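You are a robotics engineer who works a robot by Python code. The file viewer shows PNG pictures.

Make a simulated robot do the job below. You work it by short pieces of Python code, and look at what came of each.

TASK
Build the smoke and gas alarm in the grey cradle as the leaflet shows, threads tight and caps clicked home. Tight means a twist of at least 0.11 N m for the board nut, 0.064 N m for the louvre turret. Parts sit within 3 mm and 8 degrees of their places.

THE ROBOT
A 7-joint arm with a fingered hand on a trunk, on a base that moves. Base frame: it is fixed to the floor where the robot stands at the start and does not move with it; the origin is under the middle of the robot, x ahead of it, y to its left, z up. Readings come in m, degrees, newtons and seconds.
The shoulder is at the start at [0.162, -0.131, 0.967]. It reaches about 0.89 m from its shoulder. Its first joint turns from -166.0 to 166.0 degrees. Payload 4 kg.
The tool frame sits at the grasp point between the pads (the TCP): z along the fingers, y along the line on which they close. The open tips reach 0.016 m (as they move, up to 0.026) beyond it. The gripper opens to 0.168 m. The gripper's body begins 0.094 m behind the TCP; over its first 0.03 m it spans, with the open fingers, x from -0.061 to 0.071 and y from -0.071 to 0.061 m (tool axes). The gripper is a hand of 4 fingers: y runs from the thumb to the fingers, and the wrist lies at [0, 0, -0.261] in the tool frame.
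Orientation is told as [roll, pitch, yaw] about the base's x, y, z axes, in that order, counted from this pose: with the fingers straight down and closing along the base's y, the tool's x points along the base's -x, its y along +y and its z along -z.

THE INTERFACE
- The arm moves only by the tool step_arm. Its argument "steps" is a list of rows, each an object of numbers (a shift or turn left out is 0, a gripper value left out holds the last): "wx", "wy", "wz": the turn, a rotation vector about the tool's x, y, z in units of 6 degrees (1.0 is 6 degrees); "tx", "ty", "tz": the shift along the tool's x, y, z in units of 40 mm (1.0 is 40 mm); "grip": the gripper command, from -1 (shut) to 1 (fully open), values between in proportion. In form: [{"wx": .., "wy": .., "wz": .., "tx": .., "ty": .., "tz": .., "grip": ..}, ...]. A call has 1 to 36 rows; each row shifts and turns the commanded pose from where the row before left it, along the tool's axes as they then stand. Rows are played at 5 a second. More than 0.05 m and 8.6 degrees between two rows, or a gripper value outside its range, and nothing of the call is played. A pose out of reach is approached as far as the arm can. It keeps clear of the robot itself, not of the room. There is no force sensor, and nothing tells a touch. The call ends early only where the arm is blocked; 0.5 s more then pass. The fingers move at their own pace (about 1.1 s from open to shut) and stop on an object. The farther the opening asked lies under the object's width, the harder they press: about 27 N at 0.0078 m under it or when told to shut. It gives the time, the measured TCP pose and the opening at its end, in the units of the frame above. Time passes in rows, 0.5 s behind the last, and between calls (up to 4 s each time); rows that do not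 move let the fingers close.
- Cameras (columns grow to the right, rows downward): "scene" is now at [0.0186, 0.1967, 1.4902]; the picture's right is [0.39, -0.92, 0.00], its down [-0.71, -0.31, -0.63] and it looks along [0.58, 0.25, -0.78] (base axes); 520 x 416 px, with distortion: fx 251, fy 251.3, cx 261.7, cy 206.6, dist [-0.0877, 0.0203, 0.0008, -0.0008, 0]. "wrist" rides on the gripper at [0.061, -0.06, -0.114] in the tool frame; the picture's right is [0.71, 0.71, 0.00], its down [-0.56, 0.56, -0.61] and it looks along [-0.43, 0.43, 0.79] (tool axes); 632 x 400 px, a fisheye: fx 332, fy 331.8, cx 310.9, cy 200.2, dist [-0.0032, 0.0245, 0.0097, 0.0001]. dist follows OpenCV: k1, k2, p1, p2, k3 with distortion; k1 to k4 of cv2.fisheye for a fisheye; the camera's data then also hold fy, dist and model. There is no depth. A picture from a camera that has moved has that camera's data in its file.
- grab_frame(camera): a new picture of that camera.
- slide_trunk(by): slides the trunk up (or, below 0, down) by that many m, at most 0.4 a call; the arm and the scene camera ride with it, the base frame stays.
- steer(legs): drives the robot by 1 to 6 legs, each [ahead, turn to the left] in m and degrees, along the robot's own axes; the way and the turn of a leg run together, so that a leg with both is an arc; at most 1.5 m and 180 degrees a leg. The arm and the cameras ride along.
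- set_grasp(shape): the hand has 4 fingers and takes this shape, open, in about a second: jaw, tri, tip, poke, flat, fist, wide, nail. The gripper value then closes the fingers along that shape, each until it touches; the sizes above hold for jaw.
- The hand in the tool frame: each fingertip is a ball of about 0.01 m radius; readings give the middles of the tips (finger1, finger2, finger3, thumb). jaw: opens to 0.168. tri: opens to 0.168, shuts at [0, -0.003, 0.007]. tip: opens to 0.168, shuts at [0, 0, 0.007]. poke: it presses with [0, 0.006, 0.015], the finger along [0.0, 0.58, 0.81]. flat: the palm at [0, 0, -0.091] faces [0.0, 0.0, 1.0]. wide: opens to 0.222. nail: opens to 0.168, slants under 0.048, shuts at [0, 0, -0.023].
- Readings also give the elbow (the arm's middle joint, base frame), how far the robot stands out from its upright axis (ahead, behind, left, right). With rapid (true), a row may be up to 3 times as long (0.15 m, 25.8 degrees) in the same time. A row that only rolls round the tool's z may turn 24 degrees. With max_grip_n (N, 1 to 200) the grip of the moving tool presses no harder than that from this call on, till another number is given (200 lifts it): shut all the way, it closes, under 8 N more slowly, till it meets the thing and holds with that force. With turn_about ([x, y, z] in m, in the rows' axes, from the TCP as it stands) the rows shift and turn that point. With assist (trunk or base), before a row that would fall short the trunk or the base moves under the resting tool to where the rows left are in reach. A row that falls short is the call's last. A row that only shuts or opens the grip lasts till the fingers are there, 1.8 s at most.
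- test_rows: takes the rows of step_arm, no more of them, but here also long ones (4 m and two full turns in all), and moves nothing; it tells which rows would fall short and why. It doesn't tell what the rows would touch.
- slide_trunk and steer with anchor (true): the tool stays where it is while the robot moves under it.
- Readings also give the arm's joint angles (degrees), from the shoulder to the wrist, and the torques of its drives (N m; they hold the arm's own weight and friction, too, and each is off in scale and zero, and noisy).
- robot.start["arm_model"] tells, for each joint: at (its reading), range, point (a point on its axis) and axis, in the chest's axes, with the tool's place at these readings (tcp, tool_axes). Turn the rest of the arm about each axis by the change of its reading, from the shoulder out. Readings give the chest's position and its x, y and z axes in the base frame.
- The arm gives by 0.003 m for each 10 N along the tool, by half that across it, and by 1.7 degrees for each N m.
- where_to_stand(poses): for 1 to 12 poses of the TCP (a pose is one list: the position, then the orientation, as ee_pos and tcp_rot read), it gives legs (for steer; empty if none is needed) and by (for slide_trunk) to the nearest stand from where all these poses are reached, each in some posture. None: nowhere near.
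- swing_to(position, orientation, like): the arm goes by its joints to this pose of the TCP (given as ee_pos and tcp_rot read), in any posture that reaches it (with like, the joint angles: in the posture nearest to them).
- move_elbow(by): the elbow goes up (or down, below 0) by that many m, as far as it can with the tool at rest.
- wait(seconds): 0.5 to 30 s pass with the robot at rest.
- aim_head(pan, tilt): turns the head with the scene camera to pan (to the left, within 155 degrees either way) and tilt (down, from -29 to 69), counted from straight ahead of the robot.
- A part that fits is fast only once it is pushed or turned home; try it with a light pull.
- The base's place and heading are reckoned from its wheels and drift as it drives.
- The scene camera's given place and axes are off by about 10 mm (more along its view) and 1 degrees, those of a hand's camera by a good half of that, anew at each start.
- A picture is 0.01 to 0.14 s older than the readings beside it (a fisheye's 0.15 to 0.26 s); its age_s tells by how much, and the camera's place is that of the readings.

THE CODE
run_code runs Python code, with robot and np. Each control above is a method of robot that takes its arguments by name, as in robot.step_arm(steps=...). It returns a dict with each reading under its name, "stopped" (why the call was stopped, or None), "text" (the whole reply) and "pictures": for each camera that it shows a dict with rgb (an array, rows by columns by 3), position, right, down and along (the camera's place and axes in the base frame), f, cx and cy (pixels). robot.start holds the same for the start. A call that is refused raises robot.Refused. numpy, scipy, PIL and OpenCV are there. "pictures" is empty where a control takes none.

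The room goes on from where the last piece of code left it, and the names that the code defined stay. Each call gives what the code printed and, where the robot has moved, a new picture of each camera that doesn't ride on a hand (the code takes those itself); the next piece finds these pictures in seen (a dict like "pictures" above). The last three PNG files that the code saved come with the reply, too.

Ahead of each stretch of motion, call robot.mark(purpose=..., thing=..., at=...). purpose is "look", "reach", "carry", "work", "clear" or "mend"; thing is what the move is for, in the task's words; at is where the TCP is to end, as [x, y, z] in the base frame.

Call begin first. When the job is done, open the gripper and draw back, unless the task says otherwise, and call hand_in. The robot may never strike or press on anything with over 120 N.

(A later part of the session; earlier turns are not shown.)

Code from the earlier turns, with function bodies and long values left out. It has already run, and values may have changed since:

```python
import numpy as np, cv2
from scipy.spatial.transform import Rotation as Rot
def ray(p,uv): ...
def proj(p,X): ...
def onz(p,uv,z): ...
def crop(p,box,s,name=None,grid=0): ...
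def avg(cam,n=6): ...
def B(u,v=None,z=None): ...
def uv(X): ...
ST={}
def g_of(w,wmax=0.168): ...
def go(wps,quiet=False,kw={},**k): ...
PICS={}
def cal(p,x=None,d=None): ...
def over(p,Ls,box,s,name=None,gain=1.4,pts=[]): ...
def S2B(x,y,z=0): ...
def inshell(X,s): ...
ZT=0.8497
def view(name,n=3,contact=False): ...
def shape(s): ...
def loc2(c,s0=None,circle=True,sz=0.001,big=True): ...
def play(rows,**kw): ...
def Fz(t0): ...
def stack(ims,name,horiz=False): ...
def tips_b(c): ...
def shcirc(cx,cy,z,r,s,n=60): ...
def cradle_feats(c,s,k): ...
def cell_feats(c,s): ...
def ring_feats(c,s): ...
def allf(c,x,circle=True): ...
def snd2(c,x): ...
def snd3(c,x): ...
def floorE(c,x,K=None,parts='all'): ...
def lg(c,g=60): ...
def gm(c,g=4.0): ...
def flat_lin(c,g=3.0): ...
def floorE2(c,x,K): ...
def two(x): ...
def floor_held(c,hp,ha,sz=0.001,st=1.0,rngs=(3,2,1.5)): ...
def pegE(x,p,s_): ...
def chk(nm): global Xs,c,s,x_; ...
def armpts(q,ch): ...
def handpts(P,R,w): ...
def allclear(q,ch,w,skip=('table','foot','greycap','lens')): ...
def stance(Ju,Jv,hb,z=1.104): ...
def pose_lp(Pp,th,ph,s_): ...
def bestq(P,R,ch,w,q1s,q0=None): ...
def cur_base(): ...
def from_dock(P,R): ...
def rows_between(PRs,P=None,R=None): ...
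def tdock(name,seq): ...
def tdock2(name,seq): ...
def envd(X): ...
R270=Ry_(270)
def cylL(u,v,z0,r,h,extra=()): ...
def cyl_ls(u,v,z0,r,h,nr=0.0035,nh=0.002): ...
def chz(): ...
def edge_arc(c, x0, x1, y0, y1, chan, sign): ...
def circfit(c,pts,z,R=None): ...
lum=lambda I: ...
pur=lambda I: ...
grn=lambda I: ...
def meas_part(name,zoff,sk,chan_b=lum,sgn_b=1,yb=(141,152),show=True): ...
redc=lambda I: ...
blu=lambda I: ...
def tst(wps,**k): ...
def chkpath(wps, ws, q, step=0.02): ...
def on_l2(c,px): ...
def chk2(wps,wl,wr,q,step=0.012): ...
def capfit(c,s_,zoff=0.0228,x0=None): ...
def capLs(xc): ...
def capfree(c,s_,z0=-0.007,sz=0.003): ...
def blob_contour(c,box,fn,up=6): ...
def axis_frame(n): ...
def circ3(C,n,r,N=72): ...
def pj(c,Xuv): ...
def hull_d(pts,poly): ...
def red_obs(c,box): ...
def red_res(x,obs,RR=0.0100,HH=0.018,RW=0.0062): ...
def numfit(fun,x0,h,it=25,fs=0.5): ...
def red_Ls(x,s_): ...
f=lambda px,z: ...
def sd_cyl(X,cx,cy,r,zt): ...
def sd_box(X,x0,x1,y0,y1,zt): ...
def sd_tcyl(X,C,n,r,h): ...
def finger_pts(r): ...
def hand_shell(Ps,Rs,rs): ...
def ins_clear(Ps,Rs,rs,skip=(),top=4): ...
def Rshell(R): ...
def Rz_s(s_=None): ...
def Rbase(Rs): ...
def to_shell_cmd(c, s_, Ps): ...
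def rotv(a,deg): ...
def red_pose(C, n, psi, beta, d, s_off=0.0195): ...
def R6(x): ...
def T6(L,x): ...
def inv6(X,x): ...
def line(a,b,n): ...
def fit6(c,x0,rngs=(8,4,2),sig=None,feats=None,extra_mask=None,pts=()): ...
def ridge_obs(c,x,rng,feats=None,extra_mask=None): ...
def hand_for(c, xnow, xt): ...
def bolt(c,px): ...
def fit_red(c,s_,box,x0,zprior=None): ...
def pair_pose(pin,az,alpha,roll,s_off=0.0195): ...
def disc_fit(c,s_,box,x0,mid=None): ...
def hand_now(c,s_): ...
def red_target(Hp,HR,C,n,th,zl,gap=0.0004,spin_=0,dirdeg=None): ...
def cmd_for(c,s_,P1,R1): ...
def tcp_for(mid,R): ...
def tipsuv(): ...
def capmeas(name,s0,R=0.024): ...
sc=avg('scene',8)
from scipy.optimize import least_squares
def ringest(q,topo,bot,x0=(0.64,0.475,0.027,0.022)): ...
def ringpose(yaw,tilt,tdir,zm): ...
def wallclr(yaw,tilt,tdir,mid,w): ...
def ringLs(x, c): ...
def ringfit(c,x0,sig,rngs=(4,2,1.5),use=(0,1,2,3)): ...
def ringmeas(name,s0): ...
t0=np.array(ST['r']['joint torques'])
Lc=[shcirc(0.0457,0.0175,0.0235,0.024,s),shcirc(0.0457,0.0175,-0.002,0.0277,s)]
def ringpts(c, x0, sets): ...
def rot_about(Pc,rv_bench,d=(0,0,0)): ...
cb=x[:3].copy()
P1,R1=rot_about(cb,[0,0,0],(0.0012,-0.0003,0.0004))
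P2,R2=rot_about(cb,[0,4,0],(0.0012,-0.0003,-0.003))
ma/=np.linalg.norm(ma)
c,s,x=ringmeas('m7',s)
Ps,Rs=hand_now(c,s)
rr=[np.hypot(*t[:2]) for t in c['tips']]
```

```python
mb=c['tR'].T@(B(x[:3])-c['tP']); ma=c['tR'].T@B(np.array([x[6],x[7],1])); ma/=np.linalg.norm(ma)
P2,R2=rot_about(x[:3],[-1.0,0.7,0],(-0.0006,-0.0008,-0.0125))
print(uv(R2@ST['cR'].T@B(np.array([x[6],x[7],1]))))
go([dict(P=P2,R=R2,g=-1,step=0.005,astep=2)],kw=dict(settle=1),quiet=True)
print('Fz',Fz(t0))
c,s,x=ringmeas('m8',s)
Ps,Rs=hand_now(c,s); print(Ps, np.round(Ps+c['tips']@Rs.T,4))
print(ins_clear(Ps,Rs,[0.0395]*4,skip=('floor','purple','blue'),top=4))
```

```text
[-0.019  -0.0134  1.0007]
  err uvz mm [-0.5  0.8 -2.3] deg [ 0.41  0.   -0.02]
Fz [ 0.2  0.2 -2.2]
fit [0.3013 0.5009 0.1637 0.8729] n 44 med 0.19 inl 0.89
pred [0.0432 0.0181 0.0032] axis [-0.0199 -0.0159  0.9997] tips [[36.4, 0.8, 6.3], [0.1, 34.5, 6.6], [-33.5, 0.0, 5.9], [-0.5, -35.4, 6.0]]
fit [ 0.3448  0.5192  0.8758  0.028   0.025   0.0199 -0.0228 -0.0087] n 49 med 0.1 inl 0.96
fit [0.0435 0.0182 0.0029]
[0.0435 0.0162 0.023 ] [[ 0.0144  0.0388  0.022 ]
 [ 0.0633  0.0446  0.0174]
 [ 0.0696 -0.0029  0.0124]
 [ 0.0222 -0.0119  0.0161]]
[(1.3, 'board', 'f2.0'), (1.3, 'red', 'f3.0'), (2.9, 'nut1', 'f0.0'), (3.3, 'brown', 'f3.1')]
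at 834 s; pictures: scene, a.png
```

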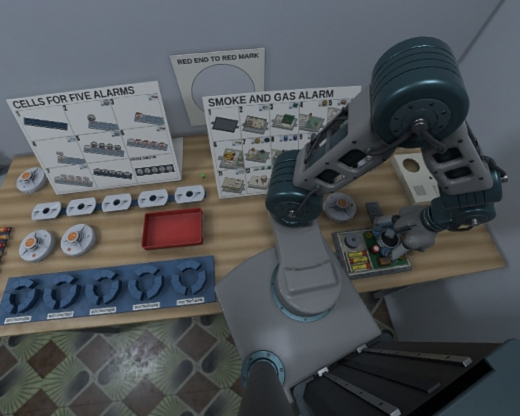

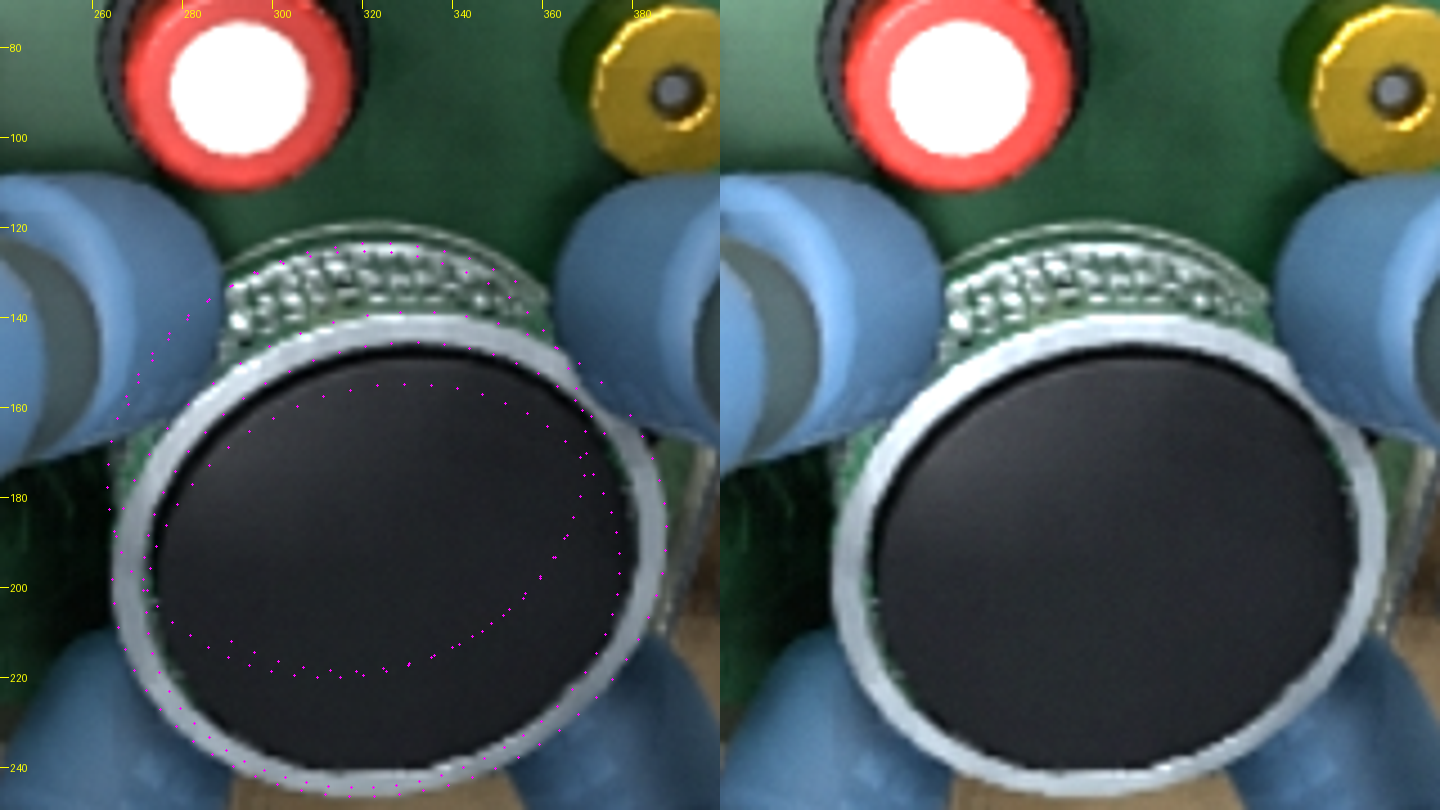

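```python
robot.mark(purpose='clear',thing='mesh ring',at=[float(v) for v in ST['cP']])
r=play([dict(grip=g_of(w)) for w in (0.053,0.057,0.061,0.061)],max_grip_n=2); ST['g']=g_of(0.061)
c=view('m9'); print(np.round(c['tips']*1000,1).tolist())
s=loc2(c,[0.298,0.5015,0.4,0.872],circle=False)
x=ringfit(c,[*S2B(0.0457,0.0175,-0.002),0.028,0.025,0.02,0,0],[.002,.002,0.003,0,0,0,0.03,0.03],rngs=(4,2,1.2),use=(0,1,2,4)); print(inshell(x[:3],s))
Lc=[shcirc(0.0457,0.0175,0.0235,0.024,s),shcirc(0.0457,0.0175,-0.002,0.0277,s)]
im1=over(c,ringLs(x,c)+Lc,(240,70,400,260),4.5,None,gain=2); im2=crop(np.clip(c['rgb']*2.5,0,255),(240,70,400,260),4.5)
stack([im1,im2],'a.png',horiz=True)
```

```text
t 835.6 q7 -68.3 P [0.3446 0.5176 0.8943] err [-0.4  0.7 -2.3] tq [0.22, -0.11, -11.05, -3.96, -0.11, 0.22, 0.01] tips [[41, 0, 7], [0, 40, 7], [-41, -1, 6], [0, -40, 6]]
[[40.6, 0.2, 7.2], [-0.4, 40.3, 6.8], [-40.7, -1.1, 6.4], [0.0, -39.7, 6.3]]
fit [0.2984 0.5008 0.1522 0.8728] n 38 med 0.09 inl 1.0
fit [ 0.3447  0.5193  0.8711  0.028   0.025   0.02   -0.0086 -0.004 ] n 73 med 0.15 inl 0.99
[ 0.0463  0.0183 -0.0017]
at 836 s; pictures: scene, a.png
```

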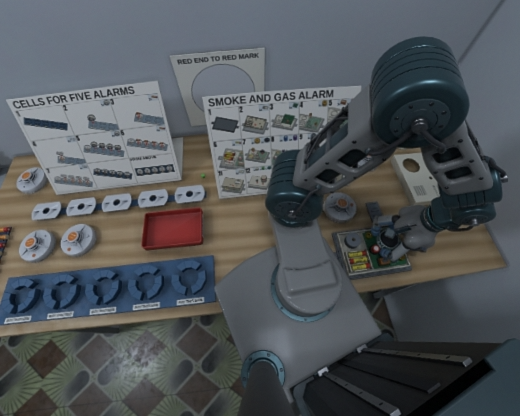

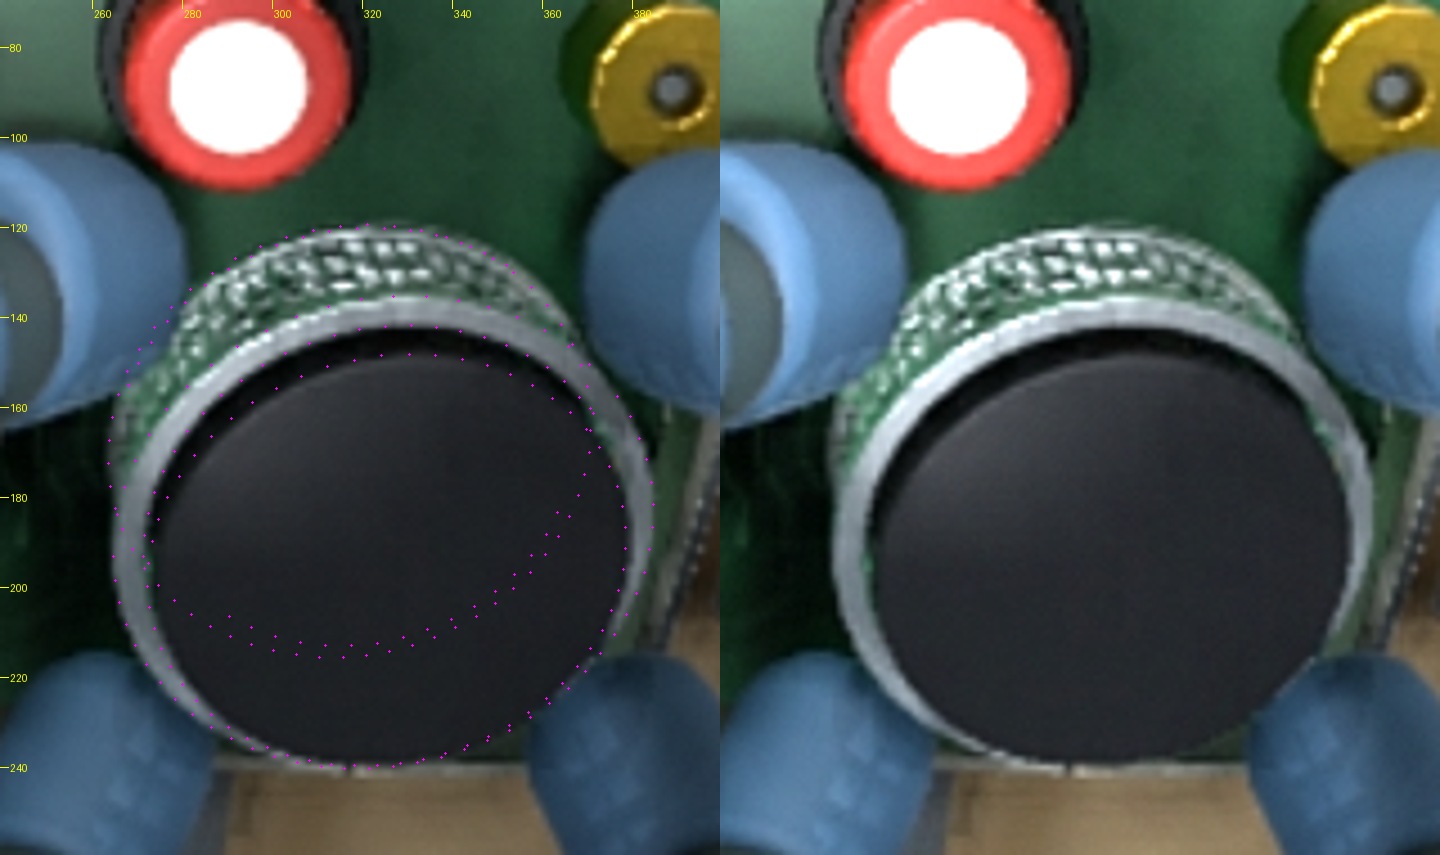

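```python
for k in ['shell2','shell3','shell4','shell5','shell6','shell7','shell8','shell9','shell10','press1']:
    r=PICS[k]['r']; print(k,r['shape'],r['grip_width'],np.round(uv(r['ee_pos']),3),r['tcp_rot'],np.round(np.array(r['fingertips'])*1000).astype(int).tolist())
X=B(0.545,0.715,ZT+0.038)
cands=[]
for k,p in PICS.items():
    q=cal(p)
    if q.get('model')!='fisheye': continue
    d=X-np.array(q['position'])
    if d@np.array(q['along'])<0.03: continue
    px=proj(q,X)
    if 15<px[0]<617 and 15<px[1]<385:
        m=p.get('mask')
        ok=True if m is None else m[int(px[1]),int(px[0])]>0
        if ok: cands.append((round(float(np.linalg.norm(d)),3),k,np.round(px).tolist(),p['r']['time_s']))
print(sorted(cands,key=lambda t:t[0])[:25])
sc=avg('scene',8)
crop(np.clip(sc['rgb']*1.3,0,255),(300,110,520,330),5,'a.png',grid=20)
```

```text
shell2 tip 0.1368 [0.024 0.52  0.885] [0.0, -0.1, -30.8] [[124, 0, -13], [-1, 74, 8], [-122, 0, -12], [0, -74, 8]]
shell3 tip 0.146 [0.025 0.519 0.865] [0.0, -0.1, -31.1] [[124, 0, -13], [0, 82, 7], [-124, -1, -13], [0, -83, 6]]
shell4 tip 0.1132 [0.024 0.52  0.9  ] [0.1, -0.1, -30.9] [[100, 0, 4], [0, 68, 7], [-99, 0, 4], [0, -66, 6]]
shell5 tip 0.1129 [0.304 0.5   0.888] [0.0, 0.0, -45.7] [[100, 0, 4], [0, 68, 7], [-99, 0, 4], [0, -66, 6]]
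shell6 tip 0.112 [0.306 0.499 0.878] [0.3, -0.2, -45.8] [[100, 0, 4], [0, 68, 7], [-99, 0, 4], [0, -66, 6]]
shell7 tip 0.112 [0.304 0.498 0.878] [0.3, 0.0, -46.0] [[100, 0, 4], [0, 68, 7], [-99, 0, 4], [0, -66, 6]]
shell8 tip 0.1121 [0.303 0.498 0.88 ] [0.0, 0.0, -45.9] [[100, 0, 4], [0, 68, 7], [-99, 0, 4], [0, -66, 6]]
shell9 tip 0.112 [0.304 0.498 0.877] [0.3, -0.1, -45.9] [[100, 0, 4], [0, 68, 7], [-99, 0, 4], [0, -66, 6]]
shell10 tip 0.1406 [0.302 0.499 0.93 ] [0.0, 0.0, -45.9] [[124, -1, -12], [1, 80, 7], [-125, 0, -13], [0, -80, 7]]
press1 jaw 0.0504 [0.319 0.495 0.904] [0.0, 0.0, -45.9] [[38, 0, 7], [0, 36, 8], [-39, 0, 8], [0, -34, 7]]
Traceback (most recent call last):
  File "code443", line 6, in <module>
    q=cal(p)
  File "code74", line 6, in toolpose
    R=Rot.from_matrix([Rp,p['R']]).mean().as_matrix(); P=(Pp+p['P'])/2
                          ~^^^^^
KeyError: 'R'
at 836 s; pictures: none, as the robot has not moved
```

```python
def seenin(X,margin=15):
    cands=[]
    for k,p in PICS.items():
        if 'R' not in p or p.get('model')!='fisheye': continue
        q=cal(p); d=X-np.array(q['position'])
        if d@np.array(q['along'])<0.03: continue
        px=proj(q,X)
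        if margin<px[0]<632-margin and margin<px[1]<400-margin:
            m=p.get('mask')
            ok=True if m is None else m[int(px[1]),int(px[0])]>0
            if ok: cands.append((round(float(np.linalg.norm(d)),3),k,np.round(px).tolist(),p['r']['time_s']))
    return sorted(cands,key=lambda t:t[0])
print(seenin(B(0.545,0.715,ZT+0.038))[:16])
print(seenin(B(0.17,0.50,0.88))[:30])
sc=avg('scene',8)
crop(np.clip(sc['rgb']*1.3,0,255),(200,110,520,410),4,'a.png',grid=20)
```

```text
[(0.225, 'd63', [39.0, 85.0], 794.0), (0.27, 'd11', [600.0, 282.0], 634.2), (0.271, 'd10', [599.0, 275.0], 632.2), (0.276, 'd12', [588.0, 263.0], 635.8), (0.295, 'd7', [600.0, 286.0], 626.0), (0.303, 'd8', [587.0, 274.0], 627.9), (0.303, 'd9', [587.0, 272.0], 630.1), (0.305, 'board4', [468.0, 372.0], 68.2), (0.307, 'board2', [465.0, 368.0], 55.2), (0.313, 'board5', [461.0, 350.0], 69.7), (0.319, 'board3', [456.0, 338.0], 58.3), (0.319, 'nail1', [456.0, 338.0], 62.0), (0.362, 'side1', [64.0, 284.0], 49.4), (0.369, 'board1', [481.0, 345.0], 53.5), (0.374, 'nut1t0', [60.0, 331.0], 97.7), (0.375, 'nut1y3', [600.0, 306.0], 115.1)]
Traceback (most recent call last):
  File "code444", line 14, in <module>
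    print(seenin(B(0.17,0.50,0.88))[:30])
          ~~~~~~^^^^^^^^^^^^^^^^^^^
  File "code444", line 11, in seenin
    if ok: cands.append((round(float(np.linalg.norm(d)),3),k,np.round(px).tolist(),p['r']['time_s']))
                                                                                   ~^^^^^
KeyError: 'r'
at 836 s; pictures: none, as the robot has not moved
```

```python
bad=[k for k,p in PICS.items() if 'r' not in p or 'R' not in p]; print(bad)
def seenin(X,margin=15):
    cands=[]
    for k,p in PICS.items():
        if k in bad or p.get('model')!='fisheye': continue
        q=cal(p); d=X-np.array(q['position'])
        if d@np.array(q['along'])<0.03: continue
        px=proj(q,X)
        if margin<px[0]<632-margin and margin<px[1]<400-margin:
            m=p.get('mask')
            ok=True if m is None else m[int(px[1]),int(px[0])]>0
            if ok: cands.append((round(float(np.linalg.norm(d)),3),k,np.round(px).tolist(),p['r']['time_s']))
    return sorted(cands,key=lambda t:t[0])
print([t for t in seenin(B(0.17,0.50,0.88)) if t[3]>600][:30])
sc=avg('scene',8)
crop(np.clip(sc['rgb']*1.3,0,255),(200,110,520,410),4,'a.png',grid=20)
crop(np.clip(cal(PICS['d63'])['rgb']*1.6,0,255),(0,0,632,400),2.2,'b.png',grid=20)
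```

```text
['W0', 'sc_m09', 'sc_back1', 'sc_brown5', 'sc_left', 'sc_r']
[(0.156, 'd44', [483.0, 102.0], 714.6), (0.159, 'd45', [478.0, 99.0], 717.1), (0.159, 'tmp', [479.0, 99.0], 721.8), (0.159, 'd52', [478.0, 97.0], 742.6), (0.16, 'd51', [478.0, 96.0], 741.3), (0.16, 'd53', [476.0, 99.0], 745.5), (0.162, 'd58', [115.0, 33.0], 772.5), (0.163, 'd59', [116.0, 37.0], 780.1), (0.168, 'd50', [471.0, 88.0], 739.4), (0.171, 'd42', [493.0, 111.0], 709.7), (0.176, 'd57', [132.0, 31.0], 765.7), (0.178, 'd41', [471.0, 108.0], 706.3), (0.187, 'd37', [488.0, 107.0], 695.8), (0.192, 'd43', [460.0, 97.0], 711.6), (0.204, 'd56', [181.0, 29.0], 759.4), (0.209, 'd55', [184.0, 32.0], 751.9), (0.22, 'd46', [193.0, 41.0], 726.5), (0.22, 'd54', [193.0, 41.0], 750.0), (0.593, 'd22', [31.0, 155.0], 651.4), (0.642, 'd0', [93.0, 195.0], 607.0), (0.65, 'd1', [64.0, 217.0], 608.6)]
at 836 s; pictures: a.png, b.png
```

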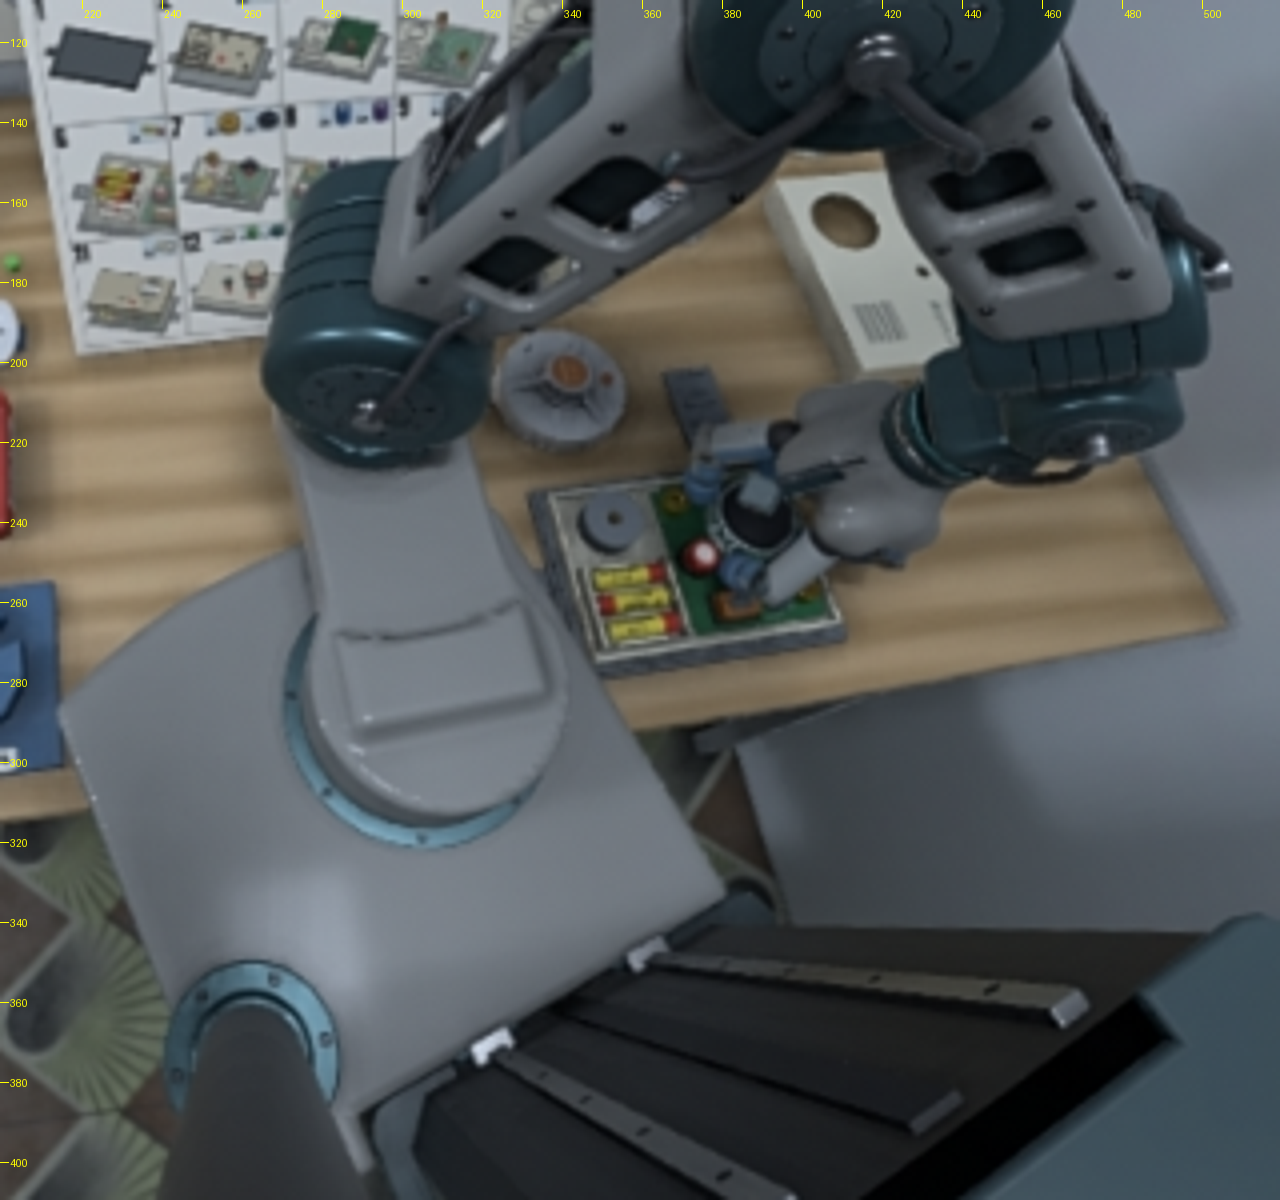

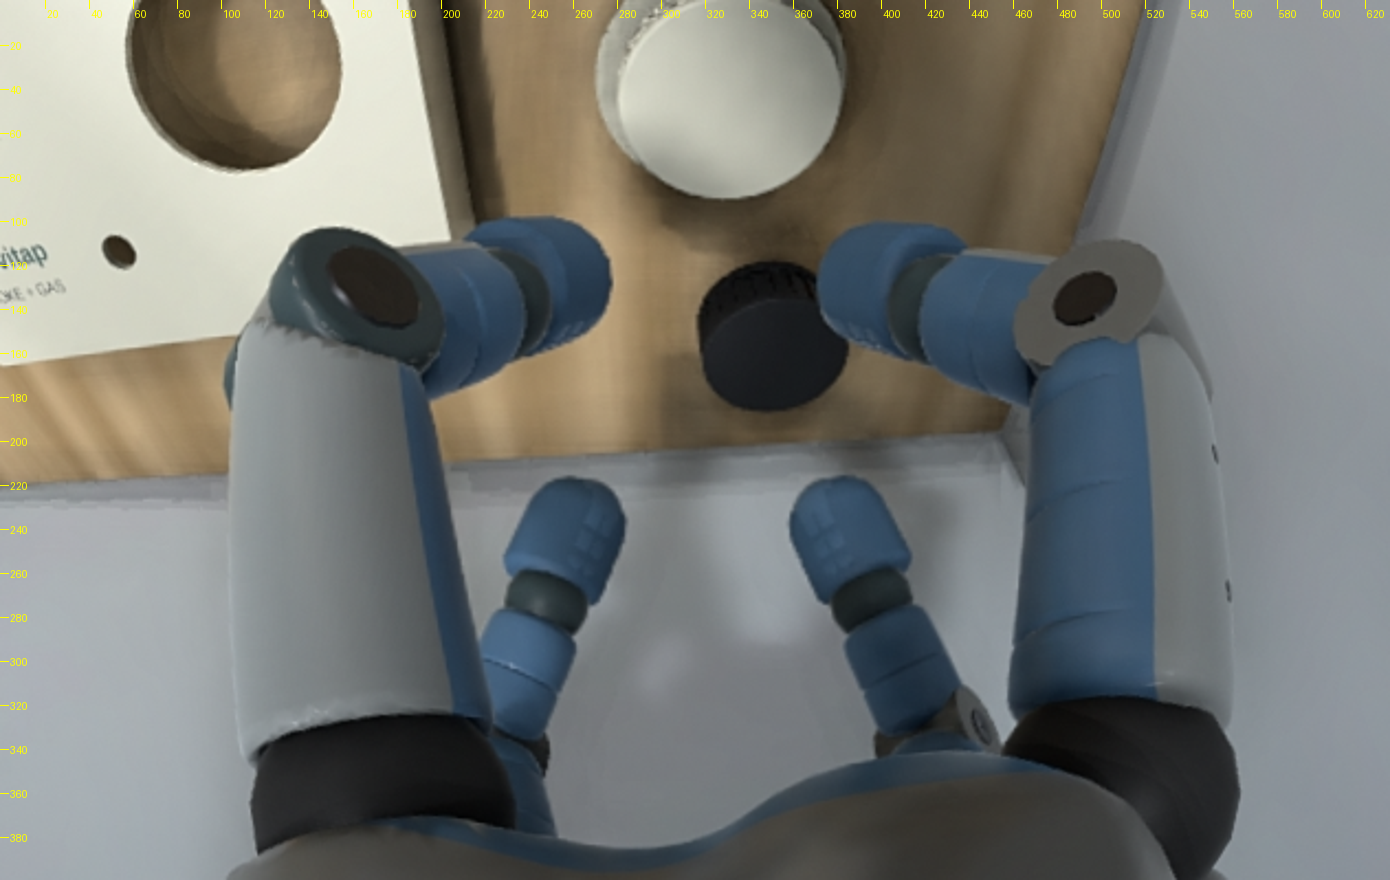

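```python
crop(np.clip(cal(PICS['d44'])['rgb']*1.4,0,255),(0,0,632,400),2.2,'a.png',grid=20)
crop(np.clip(cal(PICS['d56'])['rgb']*1.4,0,255),(0,0,632,400),2.2,'b.png',grid=20)
crop(np.clip(cal(PICS['d37'])['rgb']*1.4,0,255),(0,0,632,400),2.2,'c.png',grid=20)
for k in ('d44','d56','d37'): print(k,uv(cal(PICS[k])['position']),PICS[k]['r']['tcp_rot'],PICS[k]['r']['joint angles'])
print(ST['r'].keys()); print(robot.start['arm_model']['point'][:3], ST['r']['chest position'])
```

```text
d44 [0.2391 0.4437 1.0077] [0.2, 0.1, -9.2] [-14.3, 128.1, 7.1, 137.1, -0.1, 36.0, -131.7]
d56 [0.2787 0.5209 1.0517] [-23.9, 17.3, -133.3] [32.2, 103.3, 19.9, 123.6, -5.2, 65.6, -28.8]
d37 [0.2653 0.4447 1.0316] [0.2, -0.1, 0.2] [-15.6, 128.3, 5.5, 132.7, -0.1, 41.9, -139.9]
dict_keys(['stopped', 'text', 'time_s', 'ee_pos', 'tcp_rot', 'grip_width', 'shape', 'fingertips', 'joint angles', 'joint torques', 'elbow', "joints allow a turn about the tool's z of", 'trunk travel left (down, up)', 'robot x, y, heading', 'stands out', 'chest position', 'chest axes', 'head pan, tilt', 'pictures'])
[[0.06, 0.0, -0.1597], [0.1622, -0.1308, -0.0797], [0.1622, -0.1308, 0.0001]] [0.3206, 0.1918, 1.1083]
at 836 s; pictures: a.png, b.png, c.png
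```

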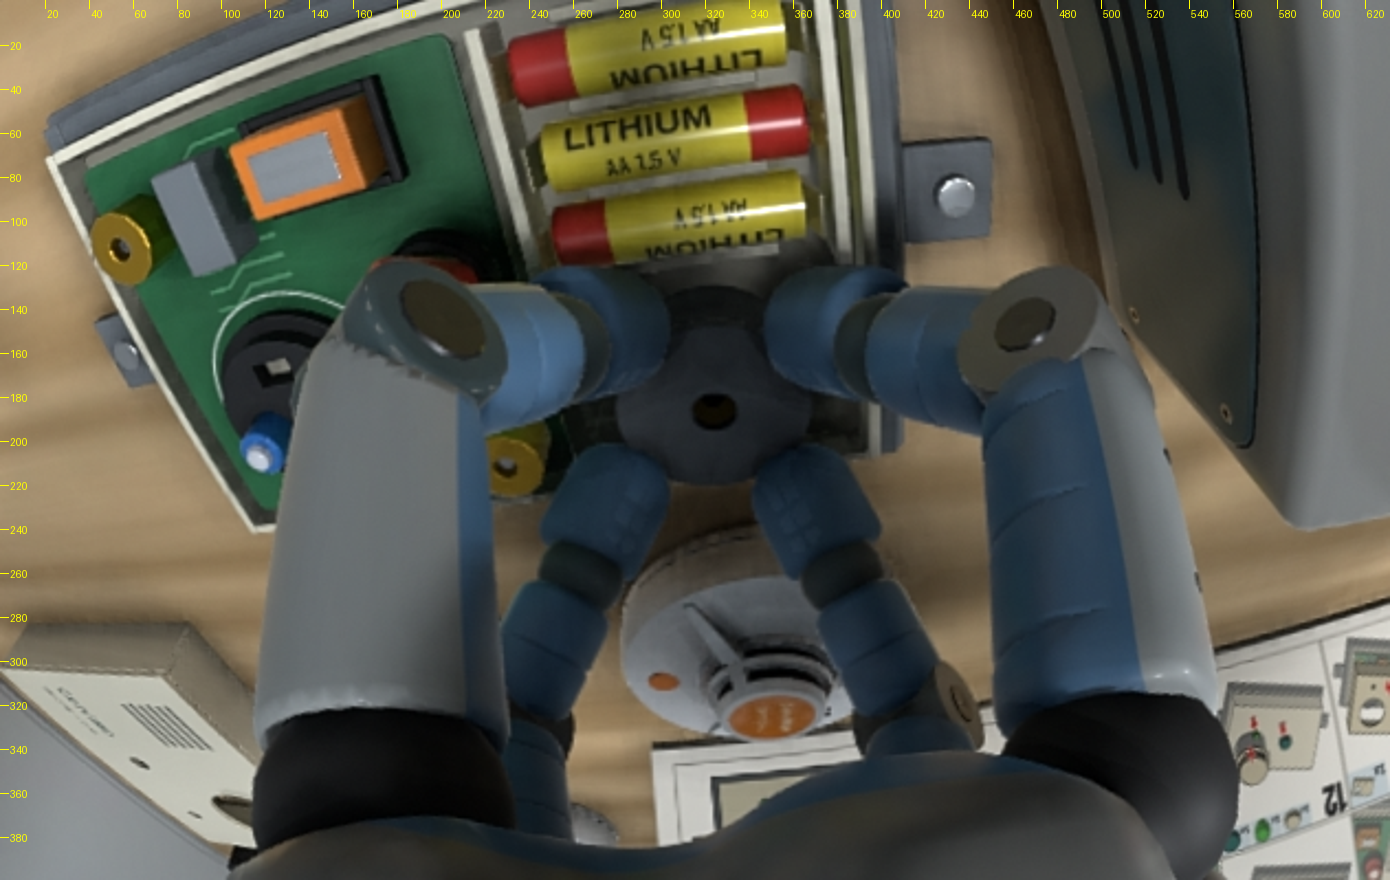

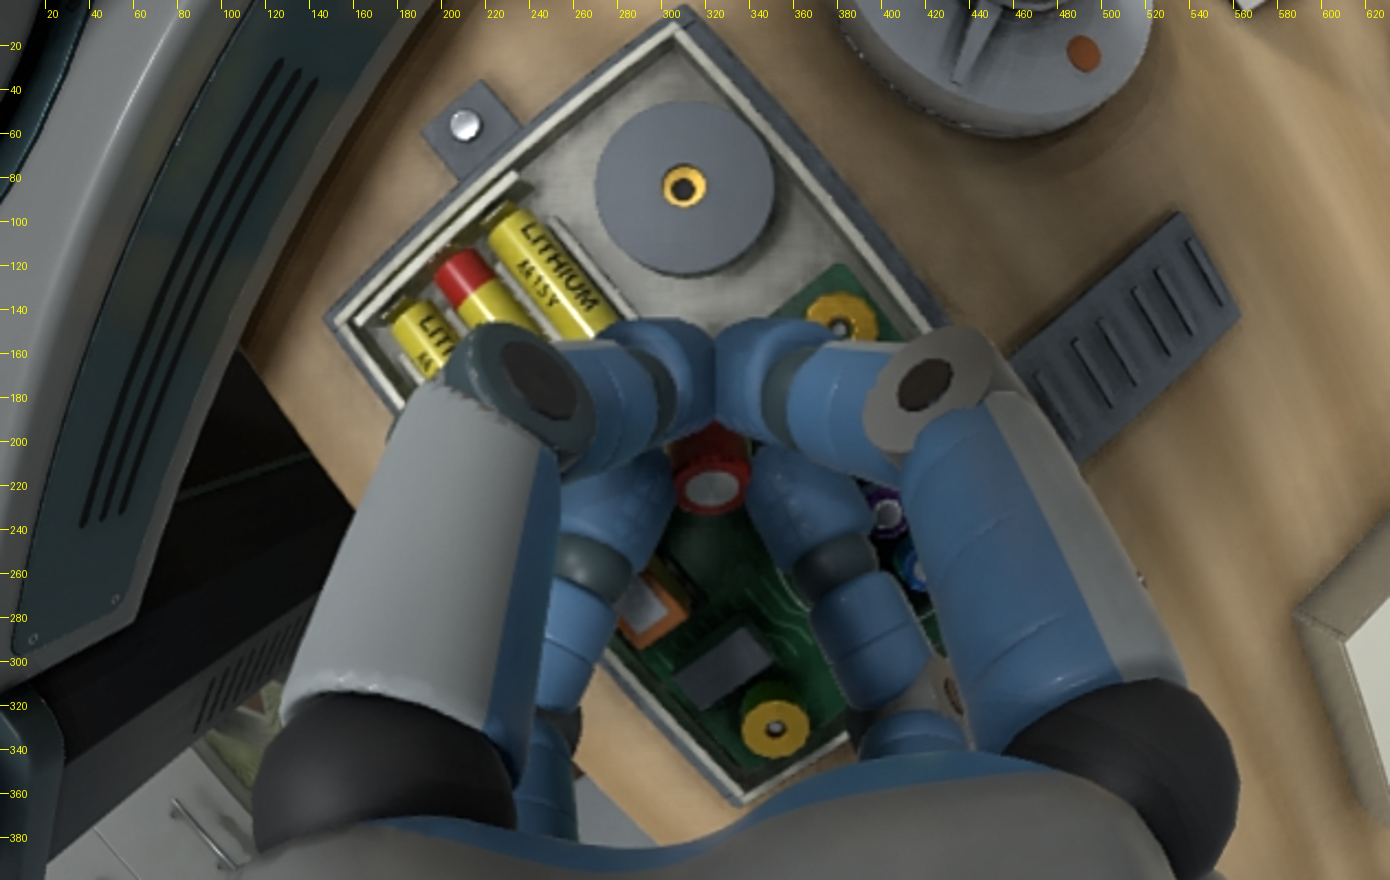

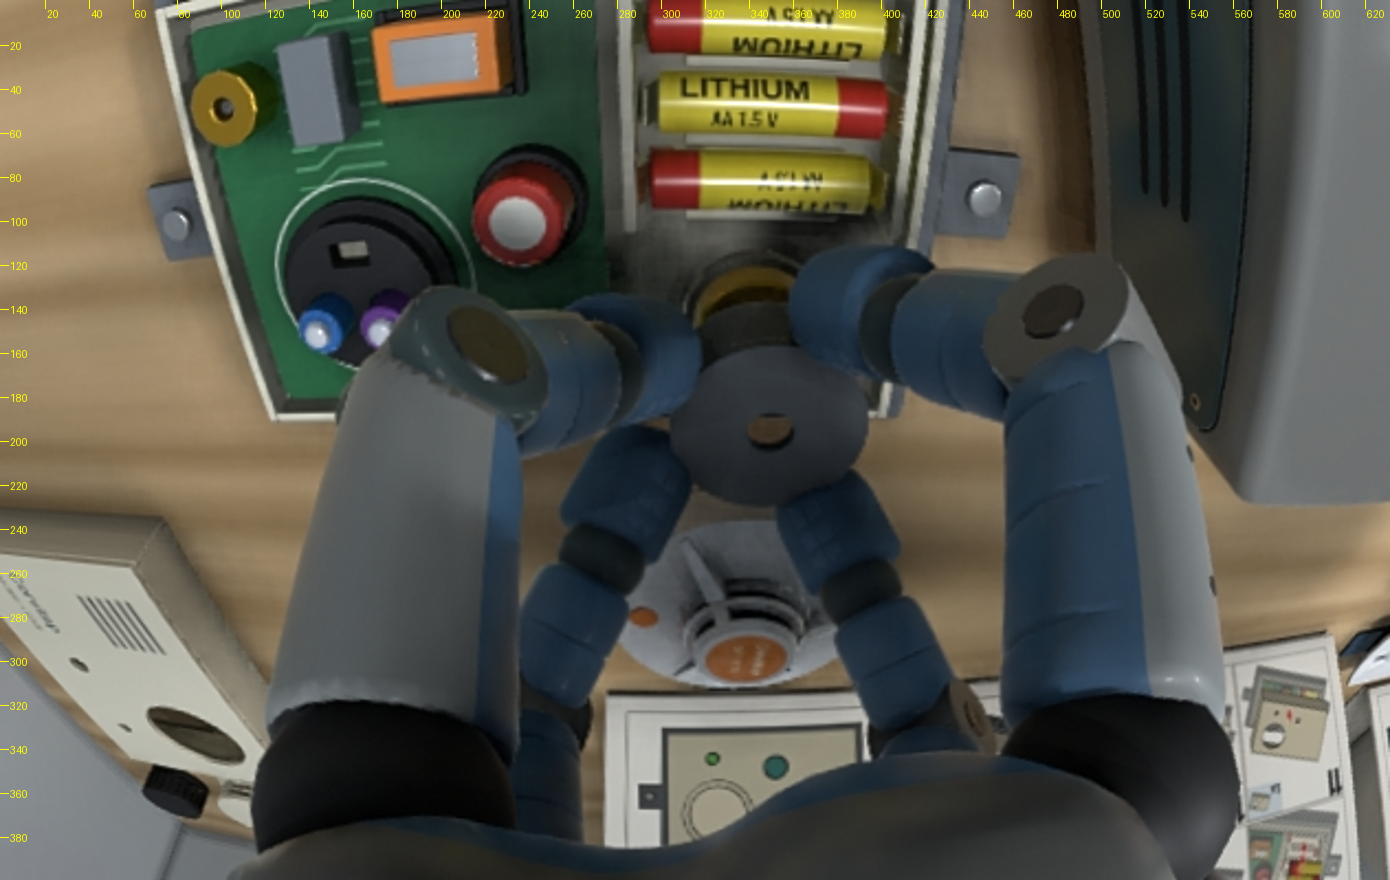

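```python
Ph=B(0.385,0.545,0.985)
robot.mark(purpose='clear',thing='mesh ring',at=[float(v) for v in Ph])
wps=[dict(P=ST['cP']+B(0,0,0.032),R=ST['cR'],g=ST['g'],step=0.016),dict(P=Ph,R=R270,g=g_of(0.15))]
go(wps,kw=dict(settle=2,max_grip_n=200))
c=view('v0')
crop(np.clip(c['rgb']*1.3,0,255),(0,0,632,400),2.2,'a.png',grid=20)
sc=avg('scene',8)
crop(np.clip(sc['rgb']*1.3,0,255),(320,140,460,290),7,'b.png',grid=20)
```

```text
t 837.6 uvz [0.3857 0.5445 0.9827] rot [0.1, 0.2, -90.0] w 0.1507 jaw stop None
  q [13.0, 102.1, 6.9, 115.0, -0.3, 58.2, -52.1] tq [0.55, 0.25, -9.95, -5.31, -0.04, 0.02, -0.07] chestz 1.1083 base [0.0957 0.3656] 62.7
  err uvz mm [ 0.7 -0.5 -2.3] deg [ 0.21  0.07 -0.  ]
at 838 s; pictures: scene, a.png, b.png
```

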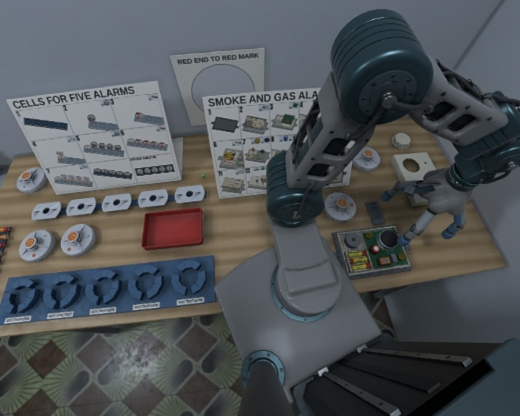

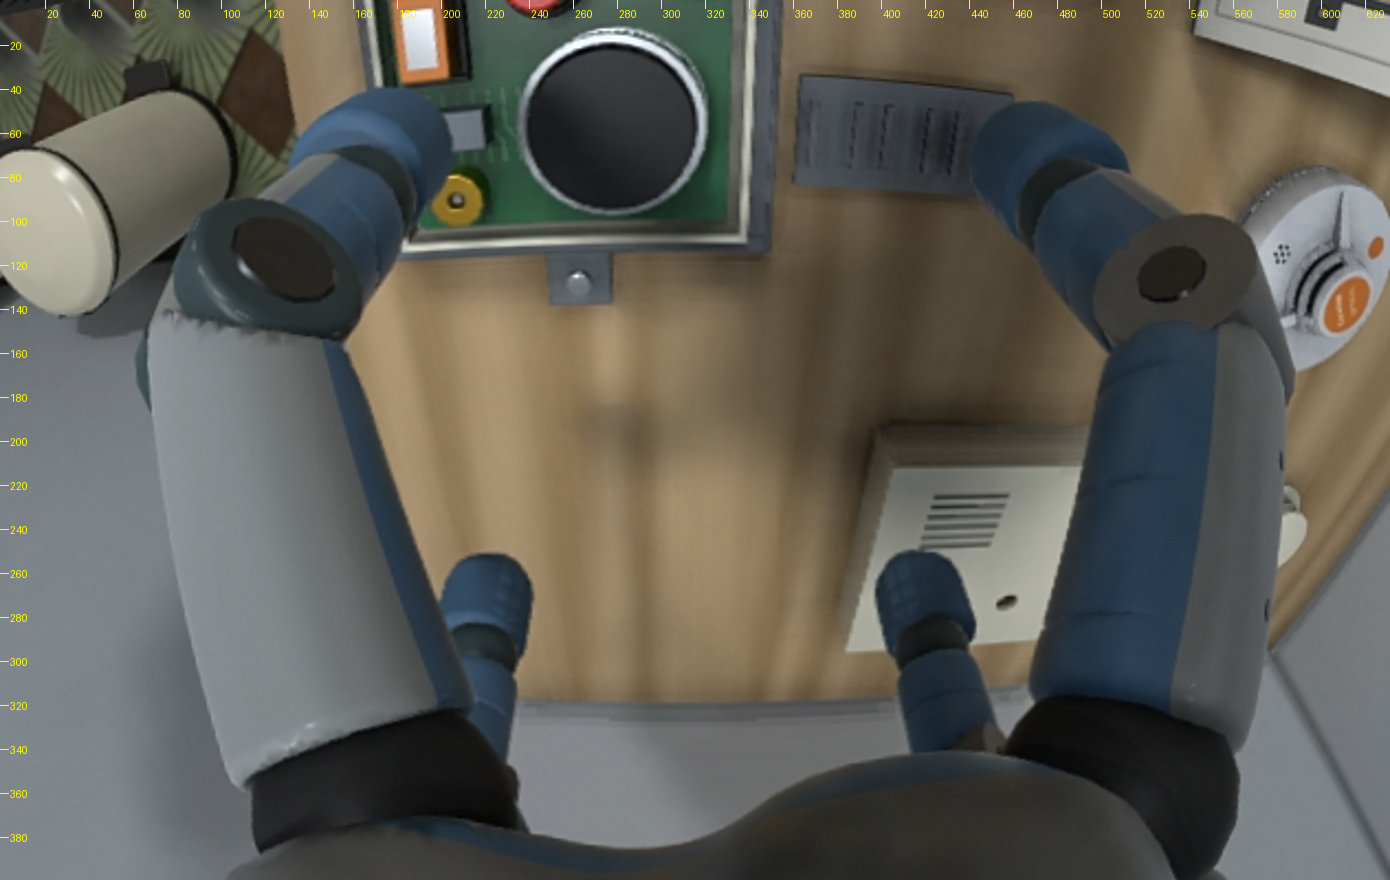

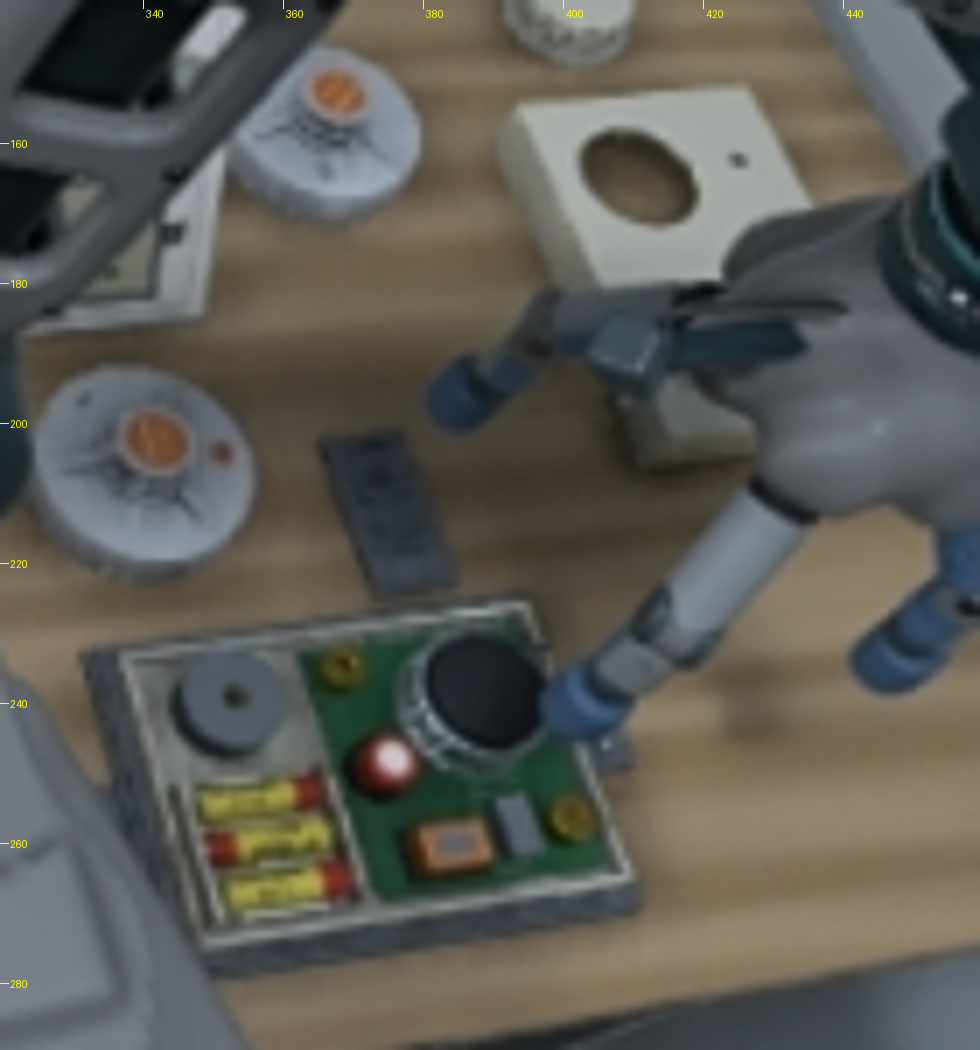

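```python
cv0=c; c63=cal(PICS['d63'])
stack([crop(np.clip(cv0['rgb']*1.5,0,255),(370,180,510,310),6,grid=10),crop(np.clip(c63['rgb']*1.5,0,255),(0,0,230,180),4.3,grid=20)],'a.png',horiz=True)
```

```text
at 838 s; pictures: a.png
```

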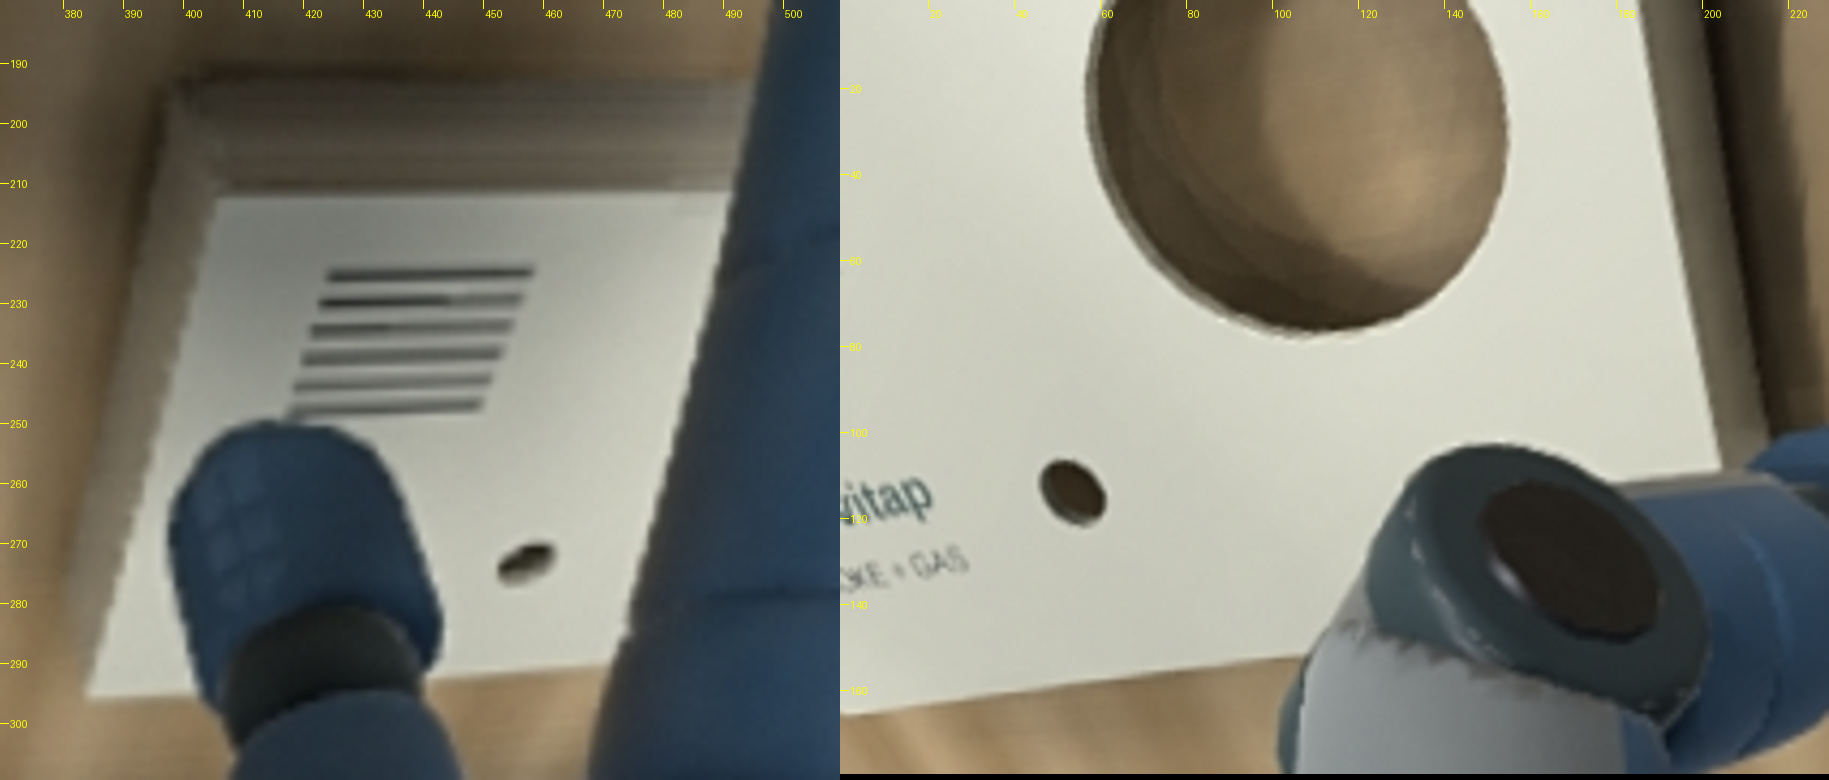

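```python
for h in (0.030,0.034,0.038,0.042):
    A=uv(onz(cv0,np.array([(405.2,212.3),(383.7,295.7),(491,211.5),(471,290)]),ZT+h)); D=uv(onz(c63,np.array([(186,0),(204.3,108),(0,165.7),(107,152)]),ZT+h))
    print(h,np.round(A[:,:2],4).tolist(),'w',round(np.linalg.norm(A[0]-A[1]),4),'|',np.round(D[:,:2],4).tolist())
print(uv(onz(cv0,np.array([(398,193),(494,193),(381,275)]),ZT)), uv(onz(c63,np.array([(200,0),(215,100)]),ZT)))
```

```text
0.03 [[0.481, 0.6252], [0.6069, 0.625], [0.4814, 0.7156], [0.6081, 0.7388]] w 0.1259 | [[0.5171, 0.8137], [0.5815, 0.8129], [0.6049, 0.6276], [0.606, 0.7366]]
0.034 [[0.4776, 0.6236], [0.6013, 0.6234], [0.4781, 0.7124], [0.6025, 0.7352]] w 0.1237 | [[0.5164, 0.8149], [0.5792, 0.8141], [0.6021, 0.6331], [0.6032, 0.7396]]
0.038 [[0.4743, 0.622], [0.5957, 0.6219], [0.4747, 0.7092], [0.5968, 0.7316]] w 0.1214 | [[0.5157, 0.816], [0.5769, 0.8152], [0.5993, 0.6387], [0.6003, 0.7426]]
0.042 [[0.4709, 0.6205], [0.5901, 0.6203], [0.4714, 0.706], [0.5912, 0.728]] w 0.1191 | [[0.5149, 0.8171], [0.5747, 0.8164], [0.5965, 0.6442], [0.5975, 0.7455]]
[[0.4817 0.6251 0.8497]
 [0.4812 0.7339 0.8497]
 [0.6052 0.6261 0.8497]] [[0.5239 0.8136 0.8497]
 [0.593  0.8129 0.8497]]
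at 838 s; pictures: none, as the robot has not moved
```

```python
Ph=B(0.544,0.719,0.935)
robot.mark(purpose='reach',thing='cover',at=[float(v) for v in Ph])
shape('wide'); print(ST['g'], np.round(np.array(ST['r']['fingertips'])*1000,1).tolist())
wps=[dict(P=B(0.52,0.69,0.965),R=R270,g=1),dict(P=Ph,R=R270,g=1,step=0.025)]
go(wps,kw=dict(settle=2))
c=view('v1'); print(np.round(c['tips']*1000,1).tolist())
crop(np.clip(c['rgb']*1.3,0,255),(0,0,632,400),2.4,'a.png',grid=20)
```

```text
1.0 [[119.1, 0.5, -10.2], [-0.5, 119.5, -10.5], [-118.7, 0.2, -10.2], [0.3, -120.1, -10.3]]
t 841.0 uvz [0.5433 0.718  0.931 ] rot [0.1, 0.2, -90.0] w 0.2206 wide stop None
  q [25.6, 65.7, 39.8, 76.4, -0.4, 63.9, -28.2] tq [0.59, -0.22, -16.79, -5.51, -0.07, 0.11, -0.04] chestz 1.1083 base [0.0957 0.3656] 62.7
  err uvz mm [-0.7 -1.  -4. ] deg [ 0.21  0.07 -0.  ]
[[120.7, -0.1, -11.8], [-0.1, 121.9, -11.4], [-121.9, 0.0, -10.8], [0.3, -120.1, -10.3]]
at 841 s; pictures: scene, a.png
```

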